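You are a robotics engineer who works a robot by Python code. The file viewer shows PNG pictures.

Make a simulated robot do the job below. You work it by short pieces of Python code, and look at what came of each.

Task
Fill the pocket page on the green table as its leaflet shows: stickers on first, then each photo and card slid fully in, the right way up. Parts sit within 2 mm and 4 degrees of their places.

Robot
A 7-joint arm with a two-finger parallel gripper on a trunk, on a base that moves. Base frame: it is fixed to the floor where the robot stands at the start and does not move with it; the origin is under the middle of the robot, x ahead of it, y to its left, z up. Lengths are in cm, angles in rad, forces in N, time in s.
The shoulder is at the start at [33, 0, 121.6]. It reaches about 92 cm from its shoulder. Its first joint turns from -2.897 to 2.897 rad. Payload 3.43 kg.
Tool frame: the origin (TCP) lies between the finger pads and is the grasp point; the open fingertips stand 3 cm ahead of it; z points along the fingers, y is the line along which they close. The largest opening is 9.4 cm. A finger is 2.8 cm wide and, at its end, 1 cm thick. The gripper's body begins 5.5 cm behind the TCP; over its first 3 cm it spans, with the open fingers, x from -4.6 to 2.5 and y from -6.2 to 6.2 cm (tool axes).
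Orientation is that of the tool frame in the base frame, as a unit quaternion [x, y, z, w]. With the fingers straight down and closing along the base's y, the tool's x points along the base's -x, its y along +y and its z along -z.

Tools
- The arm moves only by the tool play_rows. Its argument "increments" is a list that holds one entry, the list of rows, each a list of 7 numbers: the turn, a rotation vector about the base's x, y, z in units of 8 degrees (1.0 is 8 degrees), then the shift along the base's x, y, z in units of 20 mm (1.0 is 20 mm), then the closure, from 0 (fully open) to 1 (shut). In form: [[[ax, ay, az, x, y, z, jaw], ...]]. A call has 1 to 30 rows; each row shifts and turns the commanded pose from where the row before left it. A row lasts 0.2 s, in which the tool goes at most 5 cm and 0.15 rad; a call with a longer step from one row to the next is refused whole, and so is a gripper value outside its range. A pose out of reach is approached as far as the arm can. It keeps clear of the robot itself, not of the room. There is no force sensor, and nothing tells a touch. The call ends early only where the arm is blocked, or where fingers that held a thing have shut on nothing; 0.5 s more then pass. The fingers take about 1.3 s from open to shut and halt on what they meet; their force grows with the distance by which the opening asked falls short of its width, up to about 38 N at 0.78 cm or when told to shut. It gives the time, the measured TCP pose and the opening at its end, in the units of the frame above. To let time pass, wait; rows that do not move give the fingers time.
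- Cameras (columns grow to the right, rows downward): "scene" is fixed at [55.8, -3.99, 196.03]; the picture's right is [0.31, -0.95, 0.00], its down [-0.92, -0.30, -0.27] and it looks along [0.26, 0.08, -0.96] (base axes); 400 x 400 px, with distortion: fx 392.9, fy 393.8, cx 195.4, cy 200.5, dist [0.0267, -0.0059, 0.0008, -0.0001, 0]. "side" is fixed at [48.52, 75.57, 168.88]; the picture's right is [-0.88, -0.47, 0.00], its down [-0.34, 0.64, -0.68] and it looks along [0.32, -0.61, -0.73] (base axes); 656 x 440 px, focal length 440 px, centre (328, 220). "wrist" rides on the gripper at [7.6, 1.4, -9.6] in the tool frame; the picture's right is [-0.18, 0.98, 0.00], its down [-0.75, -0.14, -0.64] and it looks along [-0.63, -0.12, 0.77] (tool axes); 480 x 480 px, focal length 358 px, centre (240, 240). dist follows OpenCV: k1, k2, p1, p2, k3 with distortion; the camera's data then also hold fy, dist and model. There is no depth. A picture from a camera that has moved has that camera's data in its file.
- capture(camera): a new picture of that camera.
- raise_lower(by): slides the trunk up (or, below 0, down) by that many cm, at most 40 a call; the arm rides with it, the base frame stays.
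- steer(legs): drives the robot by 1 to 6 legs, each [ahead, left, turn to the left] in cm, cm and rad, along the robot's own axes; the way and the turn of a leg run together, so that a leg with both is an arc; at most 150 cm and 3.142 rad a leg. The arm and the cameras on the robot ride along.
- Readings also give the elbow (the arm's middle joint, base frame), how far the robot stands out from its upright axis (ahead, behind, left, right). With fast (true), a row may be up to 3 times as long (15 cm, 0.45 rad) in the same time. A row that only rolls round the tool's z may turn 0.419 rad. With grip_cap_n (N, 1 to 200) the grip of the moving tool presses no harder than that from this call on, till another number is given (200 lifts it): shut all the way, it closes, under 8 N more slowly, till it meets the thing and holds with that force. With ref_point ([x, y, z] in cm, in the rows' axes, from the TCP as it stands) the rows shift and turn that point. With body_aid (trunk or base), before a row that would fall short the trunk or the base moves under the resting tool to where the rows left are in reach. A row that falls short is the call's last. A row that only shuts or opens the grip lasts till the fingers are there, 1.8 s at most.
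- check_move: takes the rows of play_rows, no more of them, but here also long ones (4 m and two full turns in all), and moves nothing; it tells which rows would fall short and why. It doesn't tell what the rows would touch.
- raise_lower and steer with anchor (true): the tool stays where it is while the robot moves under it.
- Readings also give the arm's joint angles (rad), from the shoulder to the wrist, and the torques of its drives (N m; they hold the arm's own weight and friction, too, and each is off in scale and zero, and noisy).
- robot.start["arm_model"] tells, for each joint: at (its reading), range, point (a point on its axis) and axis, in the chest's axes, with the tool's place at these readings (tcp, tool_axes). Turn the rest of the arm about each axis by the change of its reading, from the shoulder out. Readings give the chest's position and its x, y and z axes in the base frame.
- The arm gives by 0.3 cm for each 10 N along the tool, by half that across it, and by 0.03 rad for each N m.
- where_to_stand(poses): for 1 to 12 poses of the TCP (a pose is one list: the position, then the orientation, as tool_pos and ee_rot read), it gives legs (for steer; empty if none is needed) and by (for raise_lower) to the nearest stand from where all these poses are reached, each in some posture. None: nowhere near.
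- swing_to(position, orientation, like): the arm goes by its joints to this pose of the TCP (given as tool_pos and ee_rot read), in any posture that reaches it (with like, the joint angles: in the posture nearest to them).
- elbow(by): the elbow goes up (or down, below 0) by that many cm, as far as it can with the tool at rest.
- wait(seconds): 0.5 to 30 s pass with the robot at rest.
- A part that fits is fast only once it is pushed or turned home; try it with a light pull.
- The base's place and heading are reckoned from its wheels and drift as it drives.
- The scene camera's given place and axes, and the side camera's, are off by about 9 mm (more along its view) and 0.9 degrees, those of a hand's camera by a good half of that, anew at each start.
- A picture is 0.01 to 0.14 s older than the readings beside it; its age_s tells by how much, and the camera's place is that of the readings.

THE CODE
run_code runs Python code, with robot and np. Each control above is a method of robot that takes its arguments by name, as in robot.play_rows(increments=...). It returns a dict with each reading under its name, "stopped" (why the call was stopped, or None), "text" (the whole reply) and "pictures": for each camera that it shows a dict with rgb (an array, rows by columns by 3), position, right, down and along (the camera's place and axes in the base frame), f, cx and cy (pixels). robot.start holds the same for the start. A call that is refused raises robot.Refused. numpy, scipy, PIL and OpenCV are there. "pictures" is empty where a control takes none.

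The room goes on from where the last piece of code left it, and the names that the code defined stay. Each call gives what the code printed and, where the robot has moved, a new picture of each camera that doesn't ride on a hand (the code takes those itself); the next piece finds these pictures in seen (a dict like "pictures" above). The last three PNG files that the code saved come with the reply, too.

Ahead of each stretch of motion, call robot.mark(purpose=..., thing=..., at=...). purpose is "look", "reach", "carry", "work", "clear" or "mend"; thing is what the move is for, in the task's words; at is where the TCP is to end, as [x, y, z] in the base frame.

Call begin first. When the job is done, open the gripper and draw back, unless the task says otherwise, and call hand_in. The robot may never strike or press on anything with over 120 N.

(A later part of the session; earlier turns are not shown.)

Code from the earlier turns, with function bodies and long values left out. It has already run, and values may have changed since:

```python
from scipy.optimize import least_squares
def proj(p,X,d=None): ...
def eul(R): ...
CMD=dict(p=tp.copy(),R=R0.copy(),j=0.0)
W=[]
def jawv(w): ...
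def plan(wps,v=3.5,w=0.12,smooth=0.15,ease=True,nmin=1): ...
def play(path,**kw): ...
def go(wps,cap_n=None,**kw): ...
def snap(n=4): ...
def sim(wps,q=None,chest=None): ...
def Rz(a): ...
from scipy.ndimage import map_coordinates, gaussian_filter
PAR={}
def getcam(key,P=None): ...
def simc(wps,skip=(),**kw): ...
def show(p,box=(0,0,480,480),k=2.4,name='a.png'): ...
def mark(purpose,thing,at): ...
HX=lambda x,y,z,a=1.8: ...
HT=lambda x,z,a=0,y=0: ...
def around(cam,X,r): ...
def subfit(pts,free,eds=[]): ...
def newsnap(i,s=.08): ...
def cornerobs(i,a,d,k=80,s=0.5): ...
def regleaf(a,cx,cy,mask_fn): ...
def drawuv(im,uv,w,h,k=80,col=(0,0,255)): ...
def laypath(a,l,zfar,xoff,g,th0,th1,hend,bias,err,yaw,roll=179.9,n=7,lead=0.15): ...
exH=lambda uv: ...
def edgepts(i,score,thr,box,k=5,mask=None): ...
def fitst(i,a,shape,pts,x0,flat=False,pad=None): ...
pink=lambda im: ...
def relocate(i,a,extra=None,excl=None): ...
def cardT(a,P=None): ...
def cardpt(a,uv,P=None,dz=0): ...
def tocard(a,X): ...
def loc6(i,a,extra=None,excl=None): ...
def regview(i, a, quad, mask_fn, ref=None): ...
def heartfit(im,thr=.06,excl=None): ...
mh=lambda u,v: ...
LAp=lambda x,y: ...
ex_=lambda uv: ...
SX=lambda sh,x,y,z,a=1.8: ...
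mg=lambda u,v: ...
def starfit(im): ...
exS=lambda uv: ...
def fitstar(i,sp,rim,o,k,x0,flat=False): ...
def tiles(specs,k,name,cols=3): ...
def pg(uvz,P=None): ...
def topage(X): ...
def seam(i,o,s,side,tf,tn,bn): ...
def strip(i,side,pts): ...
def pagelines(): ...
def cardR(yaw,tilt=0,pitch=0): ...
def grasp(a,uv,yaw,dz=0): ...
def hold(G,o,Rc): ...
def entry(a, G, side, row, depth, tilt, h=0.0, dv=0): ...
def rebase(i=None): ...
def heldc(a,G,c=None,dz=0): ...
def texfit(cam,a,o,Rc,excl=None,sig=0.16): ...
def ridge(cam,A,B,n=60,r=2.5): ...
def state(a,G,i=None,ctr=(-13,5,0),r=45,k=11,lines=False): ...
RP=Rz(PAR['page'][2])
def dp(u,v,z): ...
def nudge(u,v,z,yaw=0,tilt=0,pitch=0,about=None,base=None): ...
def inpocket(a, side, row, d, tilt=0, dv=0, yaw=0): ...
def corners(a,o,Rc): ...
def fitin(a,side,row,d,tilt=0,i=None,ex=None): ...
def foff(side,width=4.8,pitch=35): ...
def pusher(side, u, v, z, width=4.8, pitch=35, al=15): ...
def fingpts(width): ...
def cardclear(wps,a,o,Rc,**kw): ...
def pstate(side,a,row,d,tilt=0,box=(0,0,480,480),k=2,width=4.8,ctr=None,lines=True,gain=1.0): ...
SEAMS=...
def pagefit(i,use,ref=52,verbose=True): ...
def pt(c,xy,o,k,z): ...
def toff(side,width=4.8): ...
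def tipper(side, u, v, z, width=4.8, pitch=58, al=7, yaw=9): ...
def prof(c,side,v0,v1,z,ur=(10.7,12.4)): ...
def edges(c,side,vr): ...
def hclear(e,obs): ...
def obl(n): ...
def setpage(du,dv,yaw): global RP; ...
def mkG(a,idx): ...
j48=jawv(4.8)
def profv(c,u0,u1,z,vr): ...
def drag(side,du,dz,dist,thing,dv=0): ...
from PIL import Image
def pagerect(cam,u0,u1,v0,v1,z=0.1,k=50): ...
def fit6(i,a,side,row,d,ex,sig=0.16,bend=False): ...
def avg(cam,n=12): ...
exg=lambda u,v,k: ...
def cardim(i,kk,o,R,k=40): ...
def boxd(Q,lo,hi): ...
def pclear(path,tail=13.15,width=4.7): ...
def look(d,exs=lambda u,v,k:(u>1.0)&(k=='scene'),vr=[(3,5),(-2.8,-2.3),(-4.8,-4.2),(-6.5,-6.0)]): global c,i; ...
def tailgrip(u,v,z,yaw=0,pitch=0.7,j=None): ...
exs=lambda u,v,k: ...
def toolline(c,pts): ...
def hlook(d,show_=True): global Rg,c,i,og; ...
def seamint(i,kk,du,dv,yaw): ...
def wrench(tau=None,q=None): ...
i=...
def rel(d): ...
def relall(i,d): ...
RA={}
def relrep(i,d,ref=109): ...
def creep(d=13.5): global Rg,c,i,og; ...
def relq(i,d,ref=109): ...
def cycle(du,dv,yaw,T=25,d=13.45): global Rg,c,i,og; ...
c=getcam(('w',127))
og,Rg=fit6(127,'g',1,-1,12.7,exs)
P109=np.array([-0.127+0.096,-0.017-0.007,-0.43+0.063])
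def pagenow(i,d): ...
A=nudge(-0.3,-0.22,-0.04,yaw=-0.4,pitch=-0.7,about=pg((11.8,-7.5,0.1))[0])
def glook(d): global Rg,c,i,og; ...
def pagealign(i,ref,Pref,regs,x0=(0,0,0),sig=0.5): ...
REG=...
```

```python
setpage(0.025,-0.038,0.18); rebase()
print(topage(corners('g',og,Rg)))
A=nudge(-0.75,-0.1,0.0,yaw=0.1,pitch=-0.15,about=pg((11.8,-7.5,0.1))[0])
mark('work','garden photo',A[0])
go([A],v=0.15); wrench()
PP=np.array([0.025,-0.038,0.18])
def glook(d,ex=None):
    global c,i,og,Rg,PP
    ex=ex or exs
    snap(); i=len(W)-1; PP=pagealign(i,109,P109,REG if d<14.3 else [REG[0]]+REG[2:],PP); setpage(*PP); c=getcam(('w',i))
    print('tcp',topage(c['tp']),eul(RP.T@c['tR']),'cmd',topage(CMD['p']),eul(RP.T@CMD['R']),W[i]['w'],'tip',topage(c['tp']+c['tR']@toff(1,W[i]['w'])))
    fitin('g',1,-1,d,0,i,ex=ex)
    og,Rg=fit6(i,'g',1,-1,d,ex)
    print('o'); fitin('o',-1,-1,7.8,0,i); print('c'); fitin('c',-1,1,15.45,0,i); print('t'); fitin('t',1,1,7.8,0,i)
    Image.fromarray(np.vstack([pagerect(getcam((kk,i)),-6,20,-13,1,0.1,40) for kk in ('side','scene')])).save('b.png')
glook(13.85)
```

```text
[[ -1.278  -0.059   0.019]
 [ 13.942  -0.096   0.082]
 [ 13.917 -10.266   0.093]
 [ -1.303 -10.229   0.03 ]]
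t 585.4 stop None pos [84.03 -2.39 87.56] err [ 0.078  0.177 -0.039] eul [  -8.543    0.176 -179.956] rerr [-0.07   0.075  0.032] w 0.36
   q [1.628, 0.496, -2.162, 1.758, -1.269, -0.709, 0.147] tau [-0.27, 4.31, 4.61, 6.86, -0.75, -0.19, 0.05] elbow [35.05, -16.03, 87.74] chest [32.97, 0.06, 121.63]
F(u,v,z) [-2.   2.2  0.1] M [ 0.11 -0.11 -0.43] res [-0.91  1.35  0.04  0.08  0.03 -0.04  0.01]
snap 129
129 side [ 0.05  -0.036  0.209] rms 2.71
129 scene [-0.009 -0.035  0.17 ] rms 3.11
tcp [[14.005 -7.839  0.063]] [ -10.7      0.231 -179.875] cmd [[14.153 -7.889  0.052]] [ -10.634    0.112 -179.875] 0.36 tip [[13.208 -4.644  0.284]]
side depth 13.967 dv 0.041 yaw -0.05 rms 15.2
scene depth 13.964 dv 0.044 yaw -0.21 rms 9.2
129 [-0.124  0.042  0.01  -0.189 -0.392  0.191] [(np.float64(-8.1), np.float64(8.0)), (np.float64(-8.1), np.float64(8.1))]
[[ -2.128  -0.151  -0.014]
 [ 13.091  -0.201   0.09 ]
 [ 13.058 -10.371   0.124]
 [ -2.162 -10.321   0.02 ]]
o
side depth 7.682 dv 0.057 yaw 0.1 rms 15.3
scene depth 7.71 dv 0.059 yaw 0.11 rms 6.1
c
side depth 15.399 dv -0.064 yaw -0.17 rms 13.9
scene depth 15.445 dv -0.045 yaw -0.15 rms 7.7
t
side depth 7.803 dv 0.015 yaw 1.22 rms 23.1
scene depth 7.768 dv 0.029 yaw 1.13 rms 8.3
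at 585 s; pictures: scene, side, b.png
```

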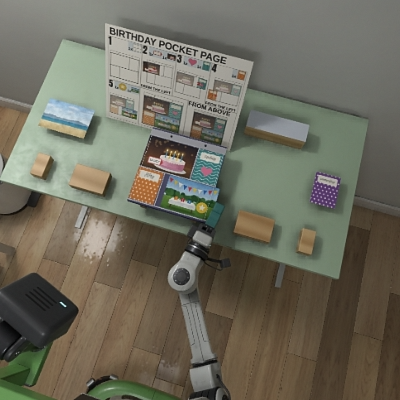

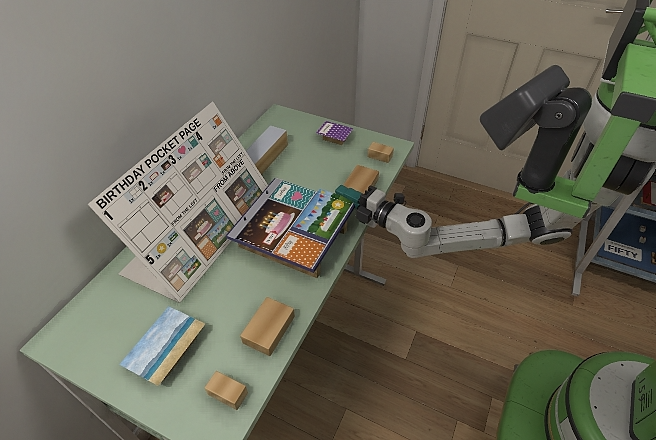

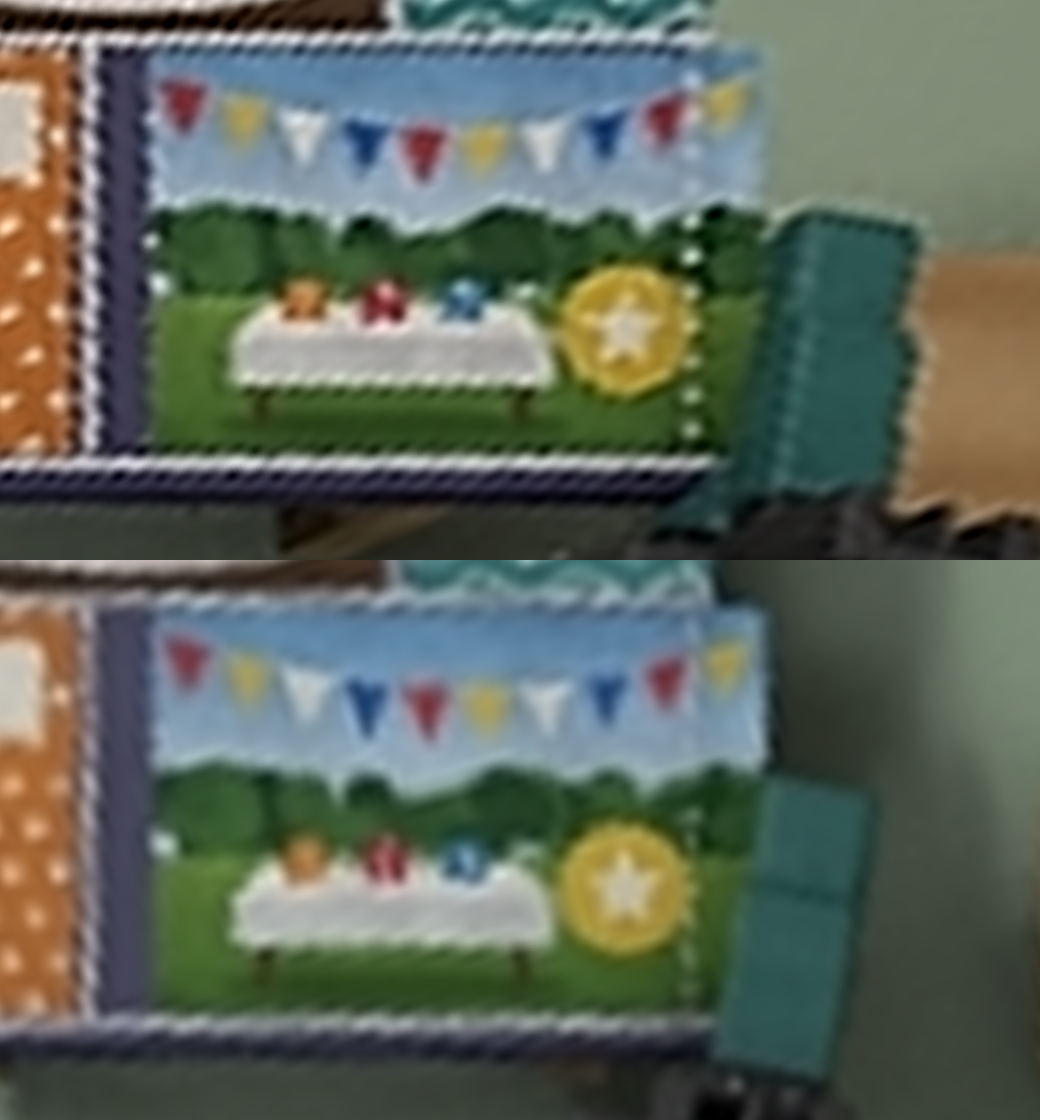

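```python
print(topage(CMD['p']))
O1=nudge(0,0,0); O1=(O1[0],O1[1],jawv(2.5))
O2=nudge(1.2,0.1,0,yaw=3,pitch=3); O2=(O2[0],O2[1],j48)
T2=tipper(1,13.85,-5.72,-0.2,width=4.8)
sv=dict(CMD); CMD.update(j=O1[2]); path2=plan([O2,T2],v=0.8,w=0.07); sim([O2,T2]); simc([O2,T2]); CMD.update(sv)
pclear(path2,tail=13.1,width=4.8)
print(topage(T2[0]+np.array([[-1.4,-2.4,3],[1.4,-2.4,3],[-1.4,-3.0,3],[-1.4,-2.4,2]])@T2[1].T))
```

```text
[[14.153 -7.889  0.052]]
[84.095 -3.763 87.599] [ -6.   3. 180.] q [ 1.63  0.56 -2.16  1.79 -1.16 -0.65  0.1 ] elb [ 34.9 -18.1  89.1] wr [63.7 -1.8 88.7] a6 [0.06 0.1  0.99] 
[82.748 -4.082 88.743] [  0.  57. 167.] q [ 1.18  1.17 -1.94  2.2   0.51 -1.29 -0.6 ] elb [ 49.2 -29.7 106.1] wr [ 71.7  -4.1 106. ] a6 [ 0.78 -0.36  0.5 ] 
rows 12 qend [ 1.18  1.13 -1.92  2.2   0.5  -1.32 -0.64] margin 0.36 [(1.7, ('body', 'page')), (1.8, ('box', 'page')), (2.9, ('body', 'table')), (4.9, ('body', 'cake')), (5.1, ('box', 'table'))]
[13.59 -4.65  2.46] lower card/board 2.31 1.15 upper 2.29 2.48 {}
[14.02 -4.57  2.36] lower card/board 2.21 1.36 upper 2.33 2.74 {}
[14.23 -4.5   2.23] lower card/board 2.07 1.54 upper 2.31 3.0 {}
[14.31 -4.47  2.09] lower card/board 1.95 1.68 upper 2.23 2.99 {}
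[14.27 -4.46  1.93] lower card/board 1.8 1.73 upper 2.07 2.86 {}
[14.22 -4.47  1.76] lower card/board 1.68 1.81 upper 1.91 2.72 {}
[14.18 -4.49  1.59] lower card/board 1.58 1.91 upper 1.75 2.58 {}
[14.14 -4.53  1.42] lower card/board 1.52 2.0 upper 1.59 2.45 {}
[14.1  -4.59  1.24] lower card/board 1.48 2.08 upper 1.43 2.33 {}
[14.06 -4.66  1.06] lower card/board 1.48 2.16 upper 1.27 2.21 {}
[14.02 -4.76  0.88] lower card/board 1.48 2.24 upper 1.13 2.1 {}
[13.99 -4.87  0.69] lower card/board 1.51 2.31 upper 1.0 2.01 {}
[13.95 -5.    0.51] lower card/board 1.55 2.39 upper 0.9 1.93 {}
[13.92 -5.14  0.34] lower card/board 1.6 2.46 upper 0.82 1.87 {}
[13.9  -5.3   0.16] lower card/board 1.67 2.52 upper 0.75 1.8 {}
[13.87 -5.48 -0.01] lower card/board 1.74 2.59 upper 0.68 1.71 {}
[13.86 -5.65 -0.14] lower card/board 1.8 2.65 upper 0.59 1.63 {}
[13.85 -5.72 -0.2 ] lower card/board 1.83 2.67 upper 0.56 1.6 {}
[[13.837 -5.76  -0.238]
 [16.582 -5.325  0.104]
 [13.72  -5.263  0.078]
 [13.818 -6.299  0.604]]
at 585 s; pictures: none, as the robot has not moved
```

```python
mark('reach','garden photo',T2[0])
play([O1]+path2,grip_cap_n=14)
exs2=lambda u,v,k:(u>1.0)&(k=='scene')
glook(13.97,exs2)
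for v0,v1 in [(2,4),(-2,-1),(-9.2,-8.4)]: print(v0,v1,[(float(a),b) for a,b in prof(c,1,v0,v1,0.05,(10.7,14)) if abs(b)>3])
show(W[i],name='a.png')
```

```text
t 590.1 stop None pos [82.72 -3.92 88.6 ] err [-0.028  0.162 -0.143] eul [  0.256  57.094 167.127] rerr [ 0.094 -0.229  0.087] w 4.78
   q [1.178, 1.145, -1.923, 2.204, 0.499, -1.316, -0.621] tau [-0.23, 14.32, 8.34, 3.38, -1.42, 0.14, 0.04] elbow [48.96, -29.62, 105.09] chest [32.98, 0.06, 121.61]
snap 130
130 side [ 0.056 -0.037  0.198] rms 2.89
130 scene [-0.004 -0.039  0.129] rms 3.31
tcp [[15.437 -9.137  1.201]] [ -1.966  57.061 166.999] cmd [[15.622 -9.137  1.196]] [ -2.01   57.323 166.955] 4.78 tip [[13.663 -5.713 -0.184]]
side depth 13.997 dv 0.033 yaw -0.21 rms 15.5
scene depth 13.967 dv 0.054 yaw -0.17 rms 8.8
130 [-0.004  0.05  -0.02  -0.317 -0.278  0.118] [(np.float64(-8.1), np.float64(8.1)), (np.float64(-8.1), np.float64(1.0))]
[[ -2.117  -0.125  -0.023]
 [ 13.102  -0.21    0.051]
 [ 13.046 -10.379   0.072]
 [ -2.174 -10.295  -0.002]]
o
side depth 7.68 dv 0.058 yaw 0.12 rms 15.3
scene depth 7.707 dv 0.059 yaw 0.12 rms 6.1
c
side depth 15.393 dv -0.061 yaw -0.13 rms 13.9
scene depth 15.437 dv -0.043 yaw -0.12 rms 7.7
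t
side depth 7.805 dv 0.022 yaw 1.23 rms 22.9
scene depth 7.777 dv 0.037 yaw 1.16 rms 8.4
2 4 [(11.23, 11), (11.36, -13), (11.86, 5), (11.96, -9), (12.11, -9), (13.36, 7)]
-2 -1 [(12.29, 4), (12.42, 5), (12.56, 4), (12.7, 4), (12.81, 5), (12.9, 4), (13.31, -30)]
-9.2 -8.4 [(11.23, 20), (11.35, -26), (13.21, 7), (13.28, -20)]
at 590 s; pictures: scene, side, b.png, a.png
```

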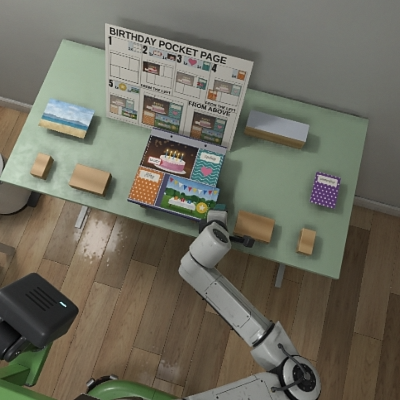

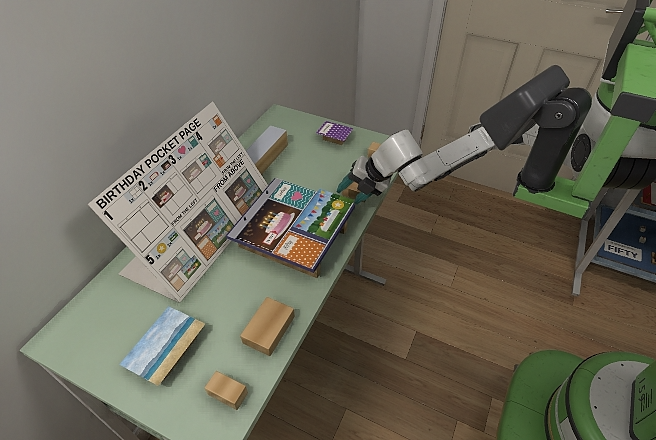

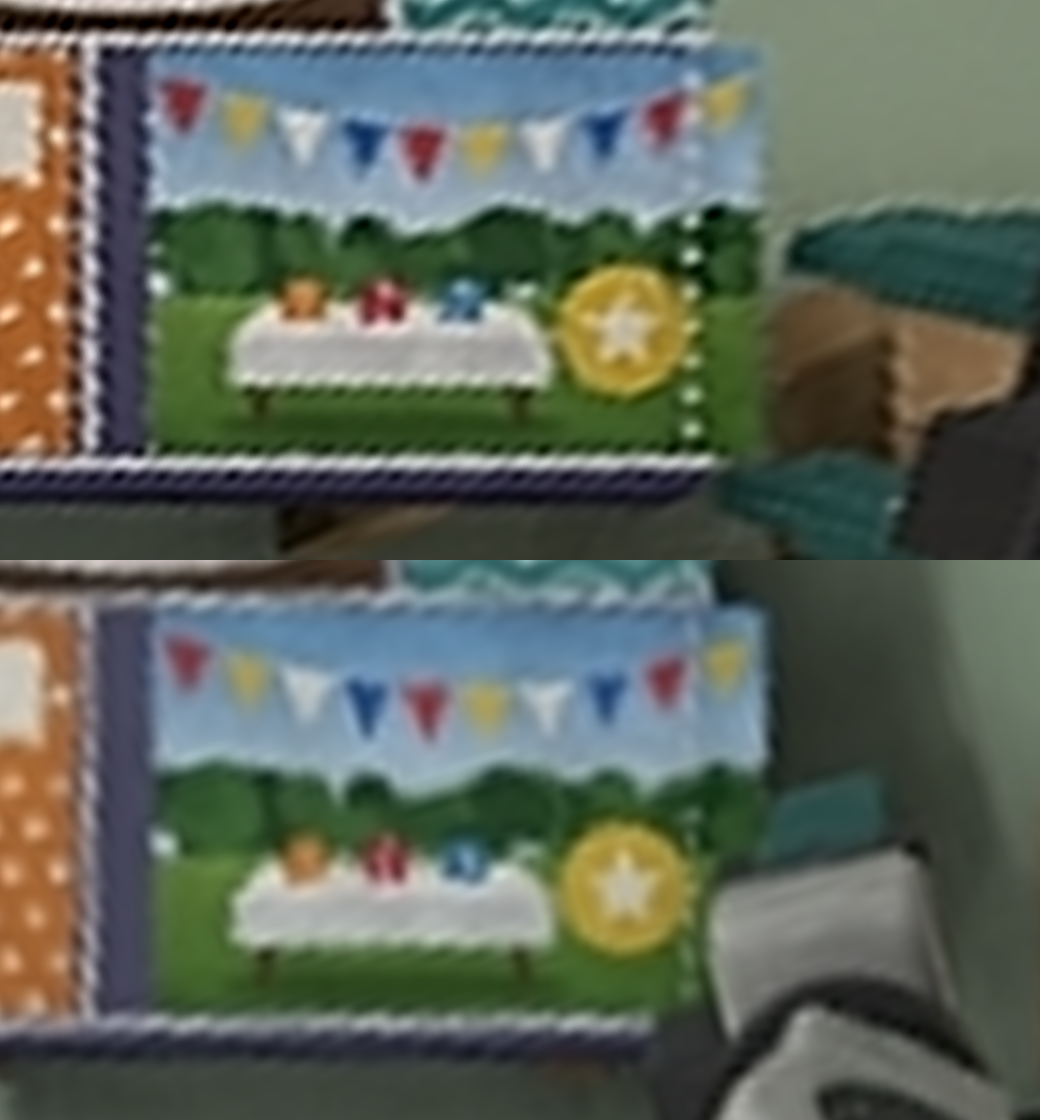

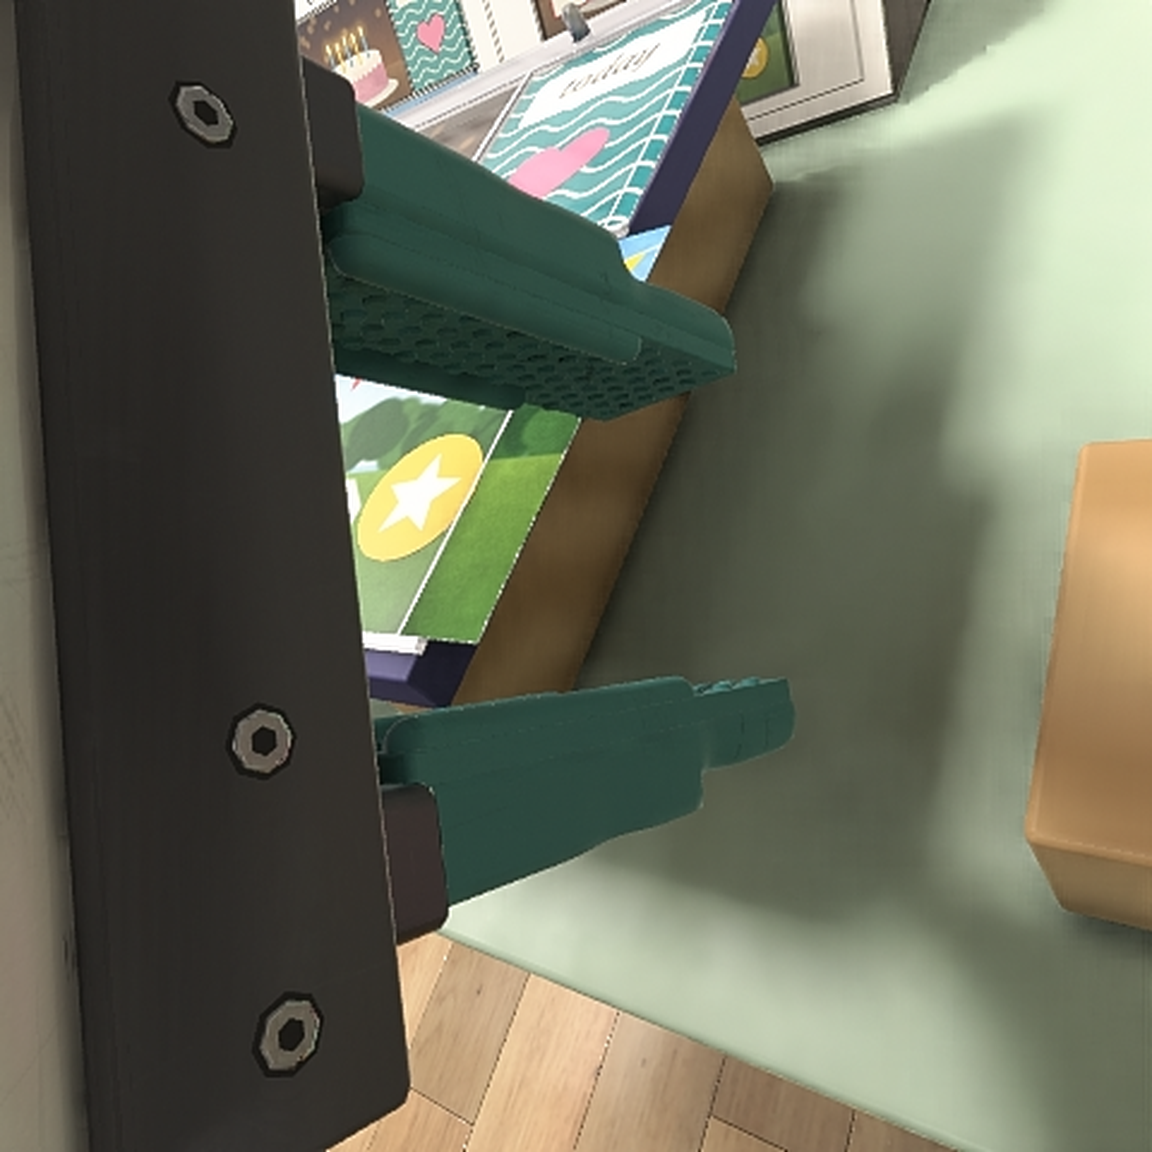

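```python
rebase()
A=nudge(-0.08,0.05,-0.15); B=nudge(-1.3,0.02,0,base=A)
mark('work','garden photo',B[0])
go([A,B],v=0.17,smooth=0.05)
glook(15.0,exs2)
for v0,v1 in [(2,4),(-7,-6.4),(-9.9,-9.3)]: print(v0,v1,[(float(a),b) for a,b in prof(c,1,v0,v1,0.05,(10.7,14)) if abs(b)>3])
show(W[i],name='a.png')
```

```text
t 592.4 stop None pos [82.87 -2.54 88.73] err [ 0.108 -0.025  0.133] eul [  0.051  57.183 167.016] rerr [ 0.009  0.122 -0.031] w 4.78
   q [1.147, 1.131, -1.923, 2.201, 0.485, -1.337, -0.6] tau [-0.6, 13.27, 8.17, 3.46, -1.63, 0.09, 0.1] elbow [49.97, -28.54, 104.72] chest [32.97, 0.06, 121.61]
snap 131
131 side [ 0.001 -0.037  0.198] rms 2.22
131 scene [-0.096 -0.033  0.198] rms 2.81
tcp [[14.149 -9.062  1.118]] [ -1.988  57.123 167.035] cmd [[14.125 -9.079  1.051]] [ -2.001  57.061 166.999] 4.78 tip [[12.377 -5.638 -0.27 ]]
side depth 14.772 dv 0.034 yaw -0.13 rms 15.1
scene depth 14.714 dv 0.062 yaw 0.08 rms 8.7
131 [ 0.269  0.064 -0.044 -0.112 -0.204  0.011] [(np.float64(-8.1), np.float64(8.0)), (np.float64(-8.1), np.float64(1.0))]
[[ -2.892  -0.139  -0.027]
 [ 12.328  -0.169   0.027]
 [ 12.308 -10.339   0.029]
 [ -2.912 -10.309  -0.025]]
o
side depth 7.749 dv 0.058 yaw 0.06 rms 15.4
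scene depth 7.776 dv 0.058 yaw 0.12 rms 6.1
c
side depth 15.467 dv -0.064 yaw -0.18 rms 13.9
scene depth 15.515 dv -0.046 yaw -0.16 rms 7.7
t
side depth 7.719 dv 0.015 yaw 1.1 rms 22.3
scene depth 7.694 dv 0.03 yaw 1.11 rms 8.4
2 4 [(11.15, 13), (11.27, -15), (11.77, 5), (11.86, -10), (12.01, -10), (13.14, 8)]
-7 -6.4 [(11.16, 21), (11.26, -25), (12.29, 4), (12.37, -21), (13.11, 6)]
-9.9 -9.3 [(11.17, 23), (11.26, -33), (12.29, 7), (12.37, -25), (13.09, 7)]
at 592 s; pictures: scene, side, b.png, a.png
```

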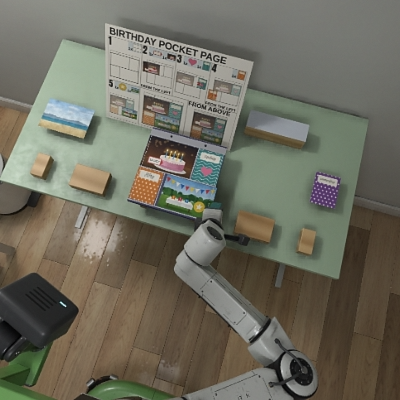

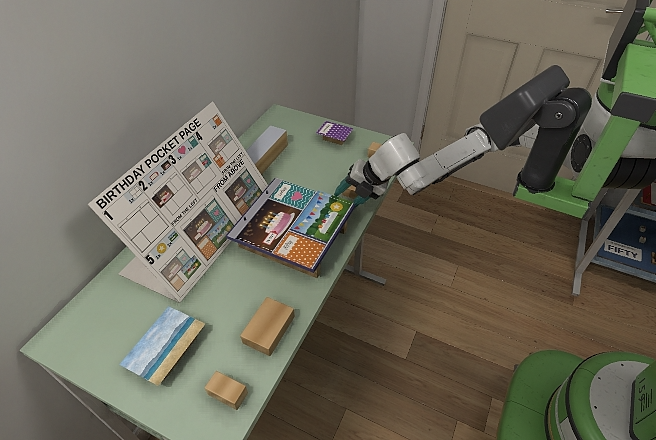

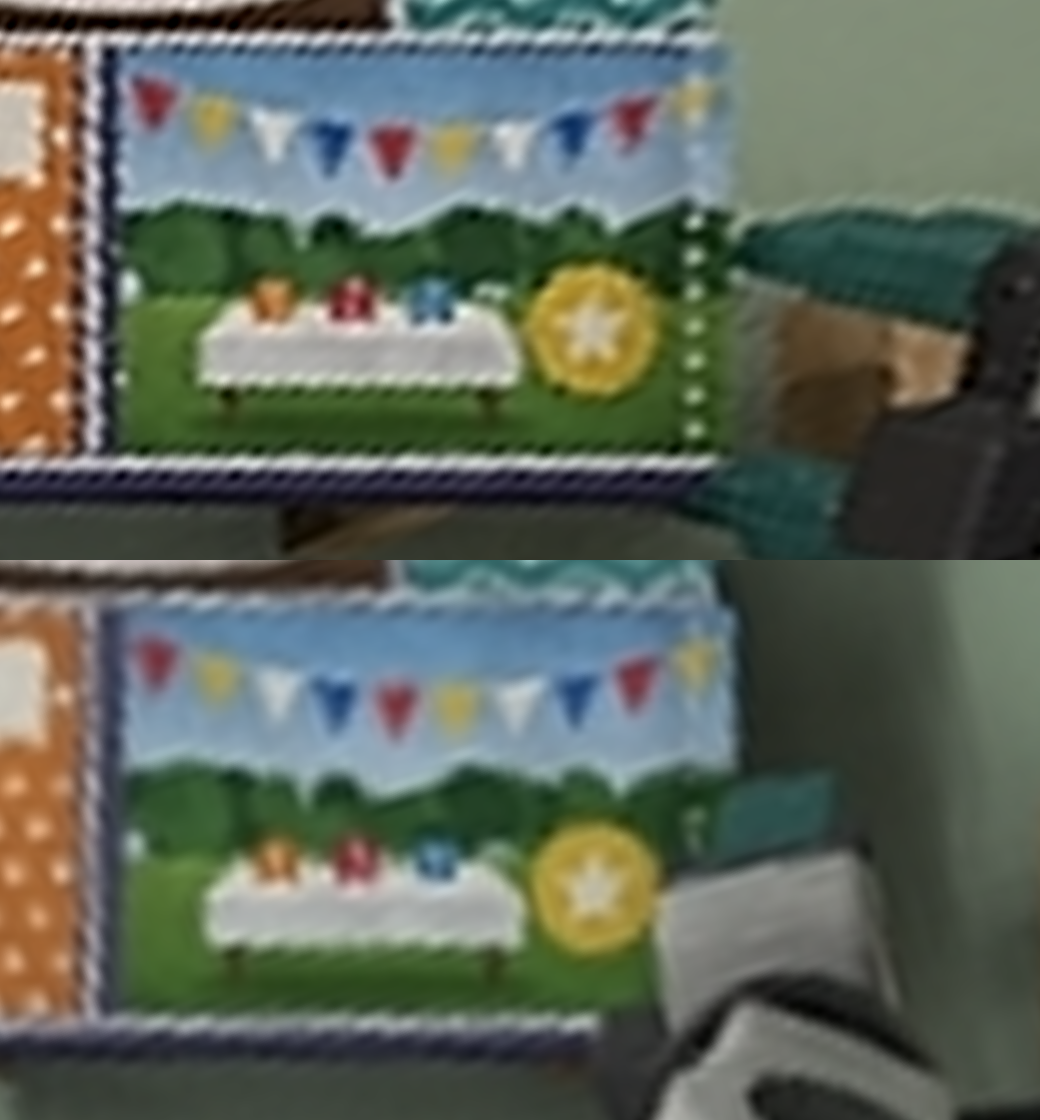

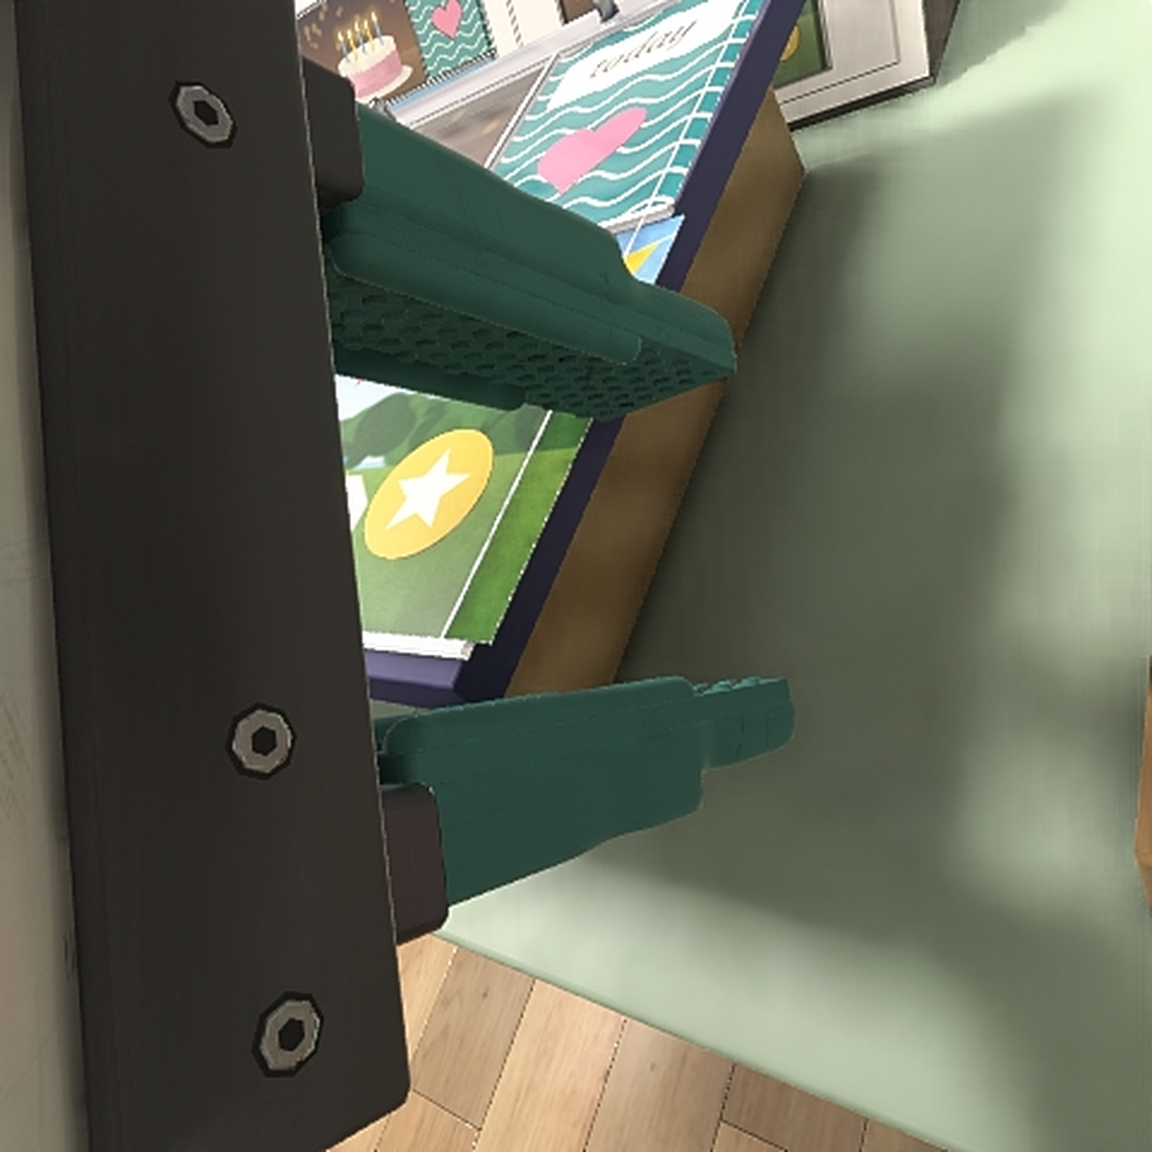

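```python
PP=np.array([0.025,-0.037,0.19]); setpage(*PP); rebase()
A=nudge(-0.27,0,0); B=nudge(0.1,0,0.7,base=A); C=nudge(-0.35,0.3,0.1,base=B)
mark('work','garden photo',A[0])
play(plan([A],v=0.15)+[A])
mark('reach','garden photo',C[0])
go([B,C],v=0.35)
def tlook(side,vr,cards=True,dg=15.3):
    global c,i
    snap(); i=len(W)-1; c=getcam(('w',i))
    print('tip',topage(c['tp']+c['tR']@toff(side,W[i]['w'])),eul(RP.T@c['tR']),W[i]['w'],'cam',topage(c['position']))
    edges(c,side,vr)
    if cards:
        print('g'); fitin('g',1,-1,dg,0,i,ex=exs2 if side>0 else None)
        for a,s_,r_,d_ in (('o',-1,-1,7.8),('c',-1,1,15.45),('t',1,1,7.8)):
            print(a)
            try: fitin(a,s_,r_,d_,0,i)
            except Exception as e: print(e)
    show(W[i],name='a.png')
    Image.fromarray(np.hstack([pagerect(getcam((kk,i)),-14,14,-12,14,0.1,27) for kk in ('side','scene')])).save('b.png')
tlook(1,[(2,4),(7,9),(-7,-6.4),(-9.9,-9.3)],dg=15.1)
```

```text
t 593.3 stop None pos [82.93 -2.2  88.82] err [0.16  0.069 0.156] eul [  0.051  57.183 167.016] rerr [-0.011  0.06  -0.013] w 4.78
   q [1.138, 1.129, -1.922, 2.201, 0.482, -1.344, -0.593] tau [-0.35, 13.17, 8.46, 3.16, -1.56, 0.16, 0.06] elbow [50.16, -28.5, 104.64] chest [32.97, 0.06, 121.61]
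t 594.9 stop None pos [83.   -1.93 89.47] err [-0.061  0.078  0.006] eul [  0.051  57.183 167.016] rerr [-0.011  0.06  -0.013] w 4.78
   q [1.126, 1.138, -1.902, 2.206, 0.501, -1.356, -0.592] tau [-0.36, 13.91, 8.46, 4.11, -1.55, 0.03, 0.13] elbow [50.62, -28.4, 105.1] chest [32.97, 0.06, 121.61]
snap 132
tip [[11.722 -5.379  0.527]] [ -2.062  57.091 167.013] 4.78 cam [[ 21.146 -14.398   9.58 ]]
2 4 z.07 [(11.05, 14), (11.16, -17), (11.65, 5), (11.74, -10), (11.88, -11)]  z.227 [(11.22, 14), (11.33, -17)]
7 9 z.07 [(10.83, -10), (11.04, 13), (11.16, -14), (11.65, -8), (11.88, -11)]  z.227 [(10.99, -12), (11.21, 13)]
-7 -6.4 z.07 [(11.07, 21), (11.16, -26), (11.85, 8), (11.93, -25)]  z.227 [(11.23, 24), (11.33, -30)]
-9.9 -9.3 z.07 [(11.06, 22), (11.16, -36), (11.84, 9), (11.92, -28)]  z.227 [(11.23, 23), (11.33, -35)]
g
side depth 15.183 dv 0.041 yaw -0.08 rms 15.1
scene depth 15.154 dv 0.074 yaw 0.08 rms 8.5
o
side depth 7.679 dv 0.061 yaw 0.1 rms 15.3
scene depth 7.705 dv 0.061 yaw 0.08 rms 6.1
c
side depth 15.396 dv -0.061 yaw -0.16 rms 13.9
scene depth 15.44 dv -0.043 yaw -0.14 rms 7.7
t
side depth 7.804 dv 0.017 yaw 1.21 rms 22.9
scene depth 7.773 dv 0.033 yaw 1.15 rms 8.3
at 595 s; pictures: scene, side, a.png, b.png
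```

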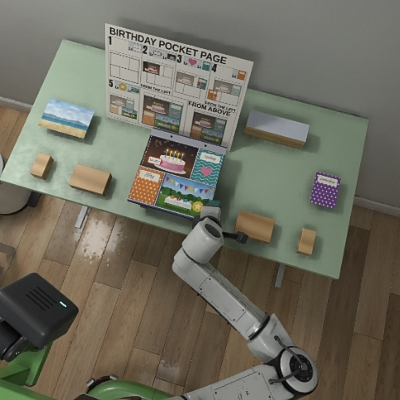

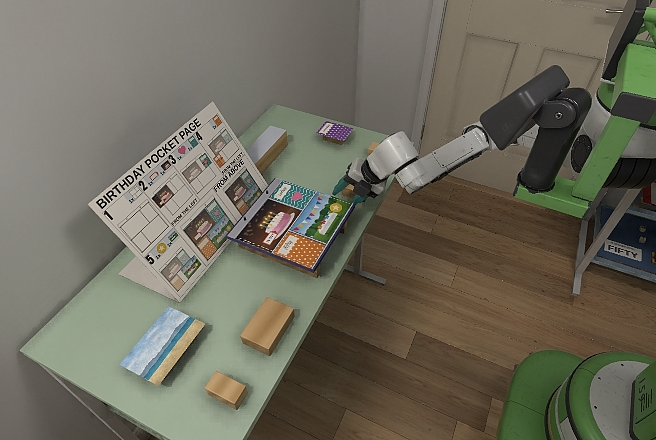

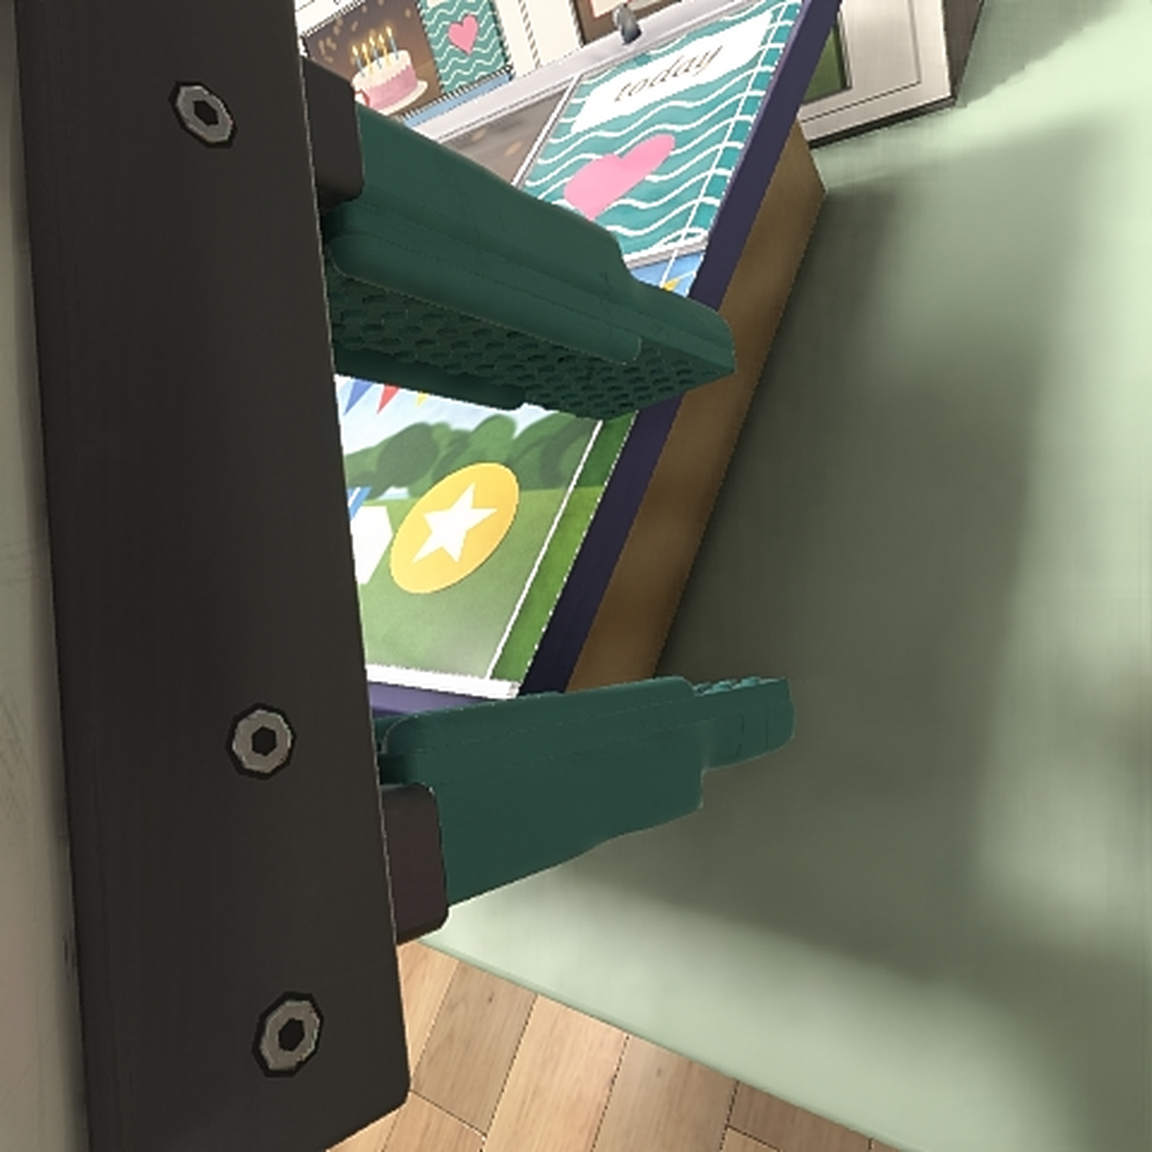

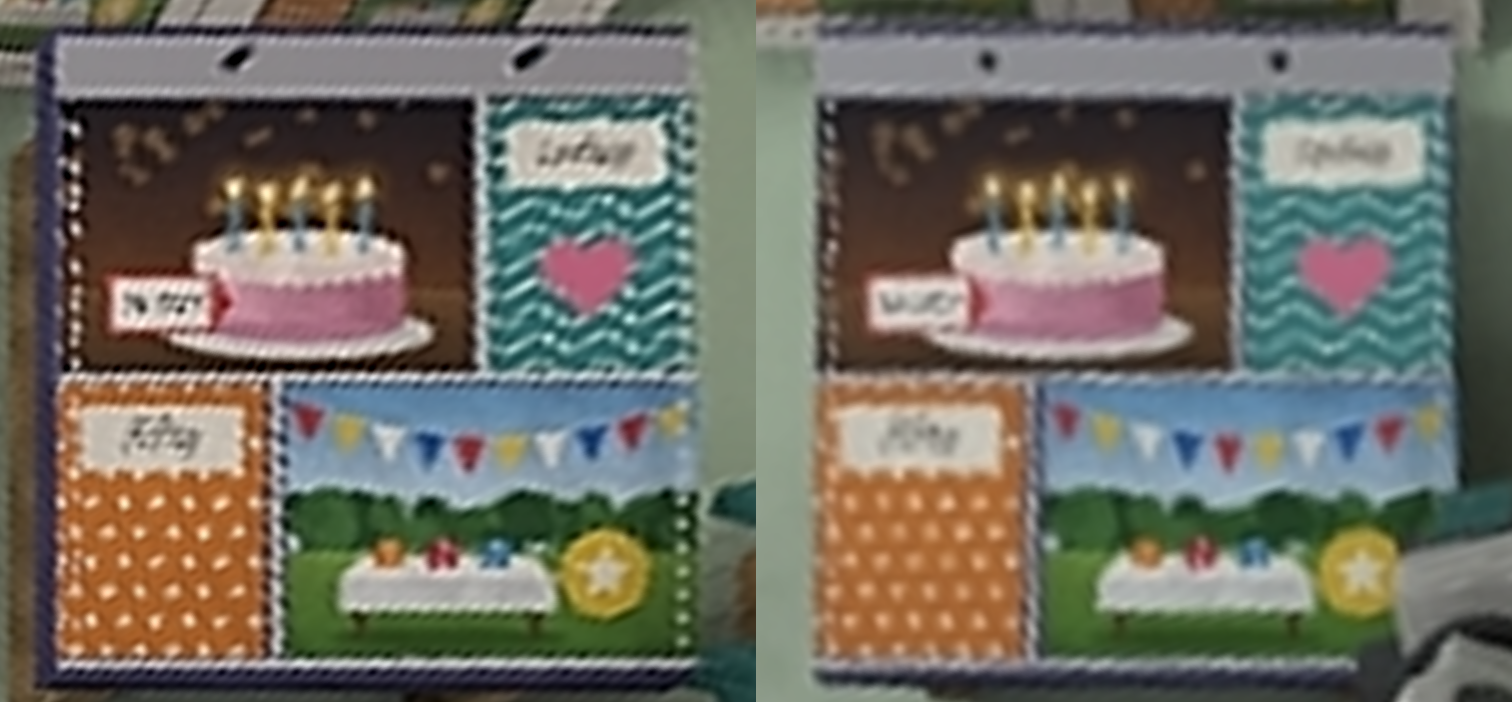

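```python
rebase()
drag(1,0.08,-0.63,0.42,'garden photo'); wrench()
tlook(1,[(2,4),(7,9),(-7,-6.4),(-9.9,-9.3)],dg=15.5)
```

```text
t 597.2 stop None pos [83.2  -1.77 88.94] err [ 0.201 -0.168  0.11 ] eul [  0.077  56.848 167.117] rerr [ 0.057 -0.243 -0.009] w 4.82
   q [1.122, 1.127, -1.911, 2.196, 0.483, -1.349, -0.588] tau [-1.7, 11.93, 6.74, 3.57, -0.91, 0.17, 0.13] elbow [50.4, -28.17, 104.71] chest [32.96, 0.05, 121.62]
F(u,v,z) [ 0.2 15.6  0.8] M [-1.75 -0.01  0.01] res [ 0.76 -4.03  0.94  0.03 -0.1  -0.07 -0.03]
snap 133
tip [[11.557 -5.238  0.041]] [ -1.972  56.845 167.159] 4.82 cam [[ 20.992 -14.319   9.032]]
2 4 z.07 [(11.07, 13), (11.19, -16), (11.67, 5), (11.76, -11), (11.91, -12)]  z.227 [(11.24, 14), (11.36, -17)]
7 9 z.07 [(10.86, -10), (11.05, 10), (11.18, -15), (11.65, -8), (11.92, -9)]  z.227 [(11.35, -12)]
-7 -6.4 z.07 [(11.1, 22), (11.19, -26), (11.72, -4), (11.92, -13)]  z.227 [(11.27, 22), (11.36, -27)]
-9.9 -9.3 z.07 [(11.1, 22), (11.19, -34), (11.75, 10), (11.82, -4), (11.93, -25)]  z.227 [(11.27, 23), (11.36, -34)]
g
side depth 15.413 dv 0.116 yaw -0.13 rms 15.6
scene depth 15.373 dv 0.16 yaw 0.08 rms 8.8
o
side depth 7.667 dv 0.073 yaw 0.08 rms 15.5
scene depth 7.693 dv 0.074 yaw 0.09 rms 6.1
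c
side depth 15.389 dv -0.047 yaw -0.21 rms 14.1
scene depth 15.431 dv -0.031 yaw -0.17 rms 7.6
t
side depth 7.816 dv 0.025 yaw 1.13 rms 22.8
scene depth 7.782 dv 0.039 yaw 1.12 rms 8.3
at 597 s; pictures: scene, side, a.png, b.png
```

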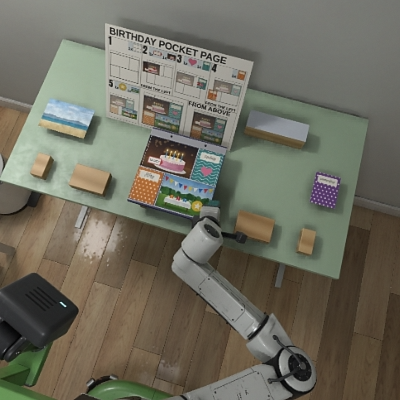

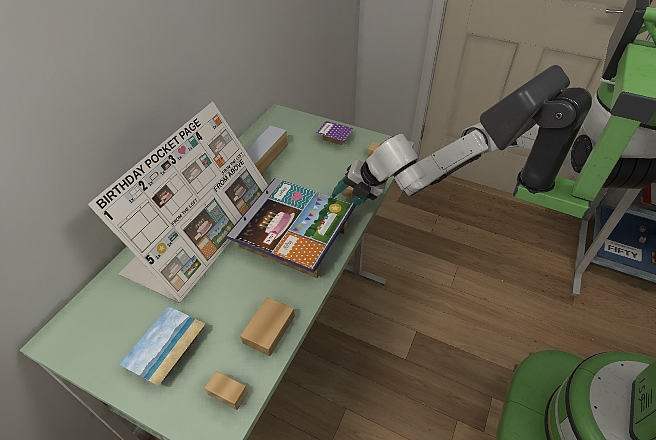

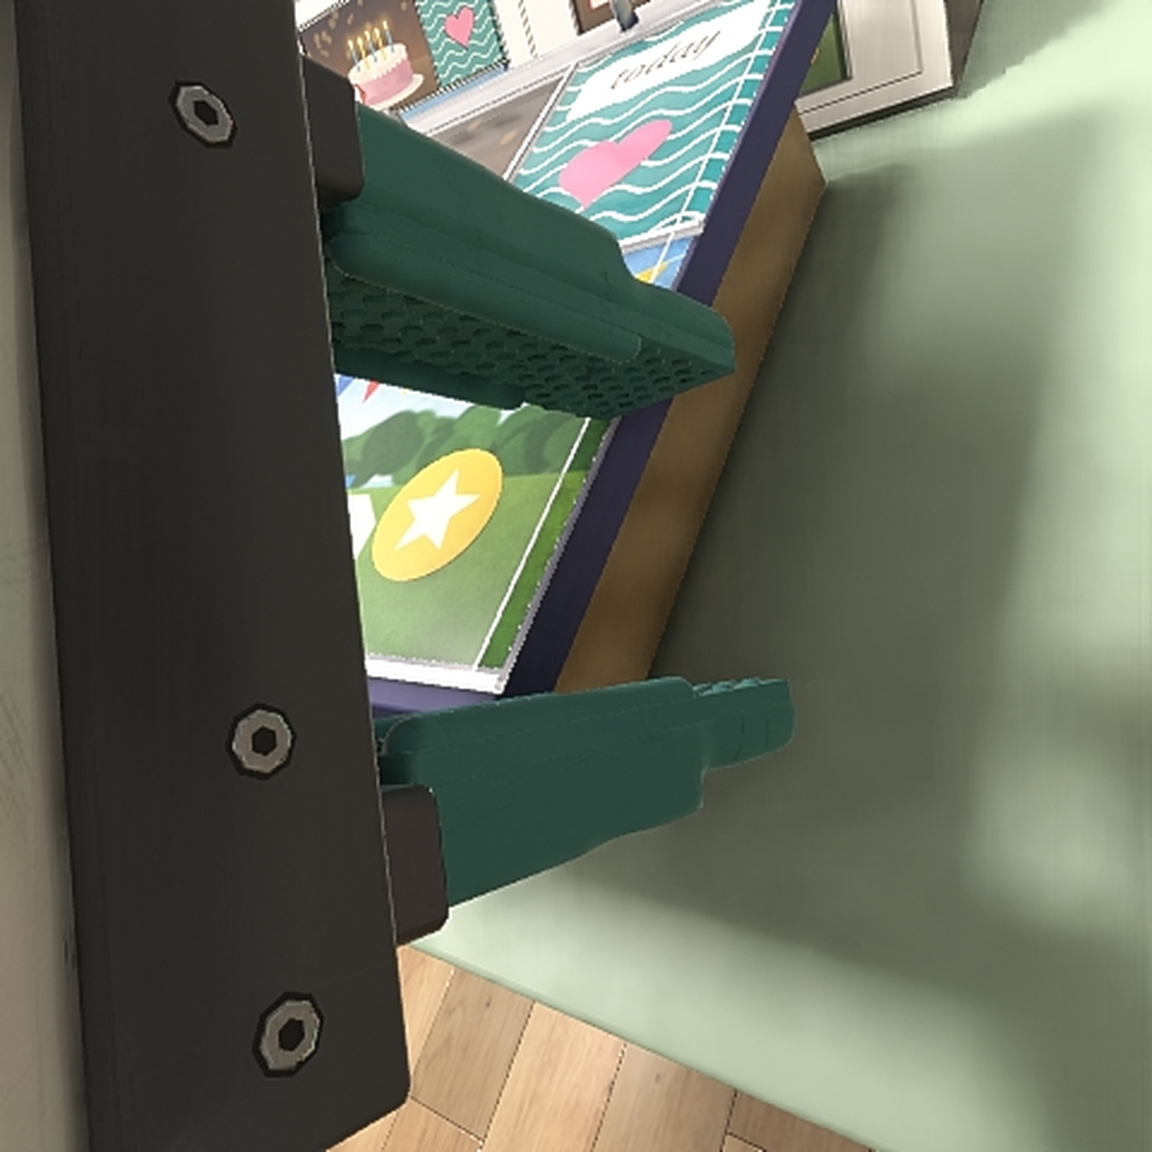

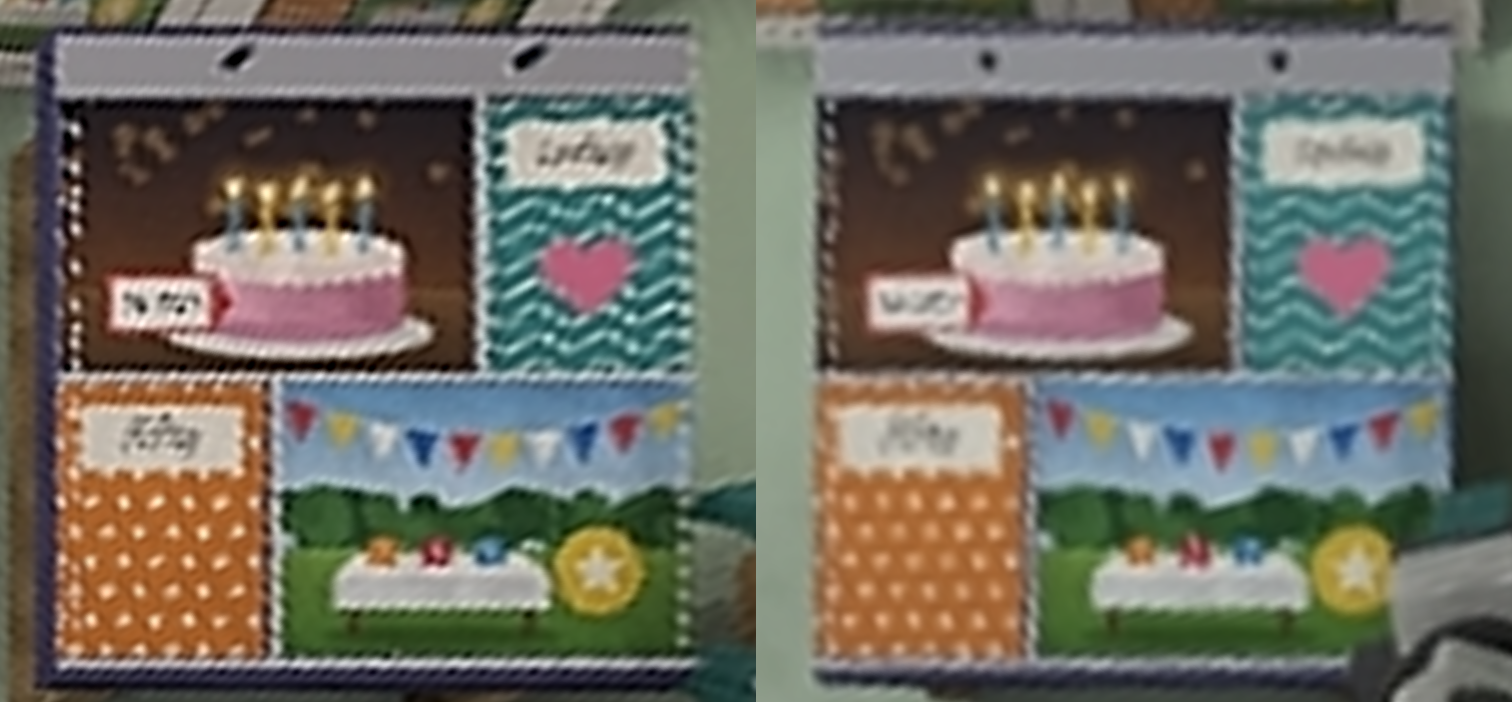

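```python
A=nudge(-0.19,-0.07,0)
mark('work','garden photo',A[0])
go([A],v=0.08)
tlook(1,[(2,4),(7,9),(-1.3,-0.7),(-7,-6.4),(-9.9,-9.3)],dg=15.5)
```

```text
t 598.2 stop None pos [83.09 -1.32 88.95] err [0.168 0.095 0.12 ] eul [  0.077  56.848 167.117] rerr [ 0.057 -0.243 -0.009] w 4.82
   q [1.117, 1.124, -1.911, 2.197, 0.48, -1.356, -0.583] tau [-1.33, 12.19, 6.64, 3.28, -0.82, 0.23, 0.03] elbow [50.63, -27.88, 104.44] chest [32.96, 0.06, 121.62]
snap 134
tip [[11.228 -5.267  0.044]] [ -2.064  56.849 167.093] 4.82 cam [[ 20.651 -14.352   9.043]]
2 4 z.07 [(10.99, 13), (11.11, -17), (11.58, 4), (11.66, -10), (11.85, -9)]  z.227 [(11.16, 14), (11.27, -17)]
7 9 z.07 [(10.73, -6), (10.81, -12), (11.03, 9), (11.11, -10), (11.57, -5), (11.62, -6), (11.86, -8)]  z.227 [(10.99, -11)]
-1.3 -0.7 z.07 [(10.97, 11), (11.08, -12), (11.5, -17), (11.87, -7)]  z.227 [(11.14, 12), (11.25, -13)]
-7 -6.4 z.07 [(10.94, 20), (11.03, -26), (11.39, 4), (11.45, -4), (11.5, 5), (11.79, -9)]  z.227 [(11.11, 23), (11.2, -29)]
-9.9 -9.3 z.07 [(10.92, 23), (11.02, -36), (11.4, 9), (11.46, 8), (11.75, -15), (11.84, -10)]  z.227 [(11.09, 24), (11.19, -36)]
g
side depth 15.653 dv 0.13 yaw -0.38 rms 15.4
scene depth 15.603 dv 0.17 yaw -0.22 rms 9.0
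o
side depth 7.529 dv 0.154 yaw -0.39 rms 16.6
scene depth 7.575 dv 0.155 yaw -0.19 rms 6.0
c
side depth 15.312 dv 0.02 yaw -0.5 rms 14.6
scene depth 15.372 dv 0.032 yaw -0.36 rms 7.6
t
side depth 7.88 dv 0.026 yaw 0.81 rms 23.3
scene depth 7.839 dv 0.036 yaw 0.86 rms 8.1
at 598 s; pictures: scene, side, a.png, b.png
```

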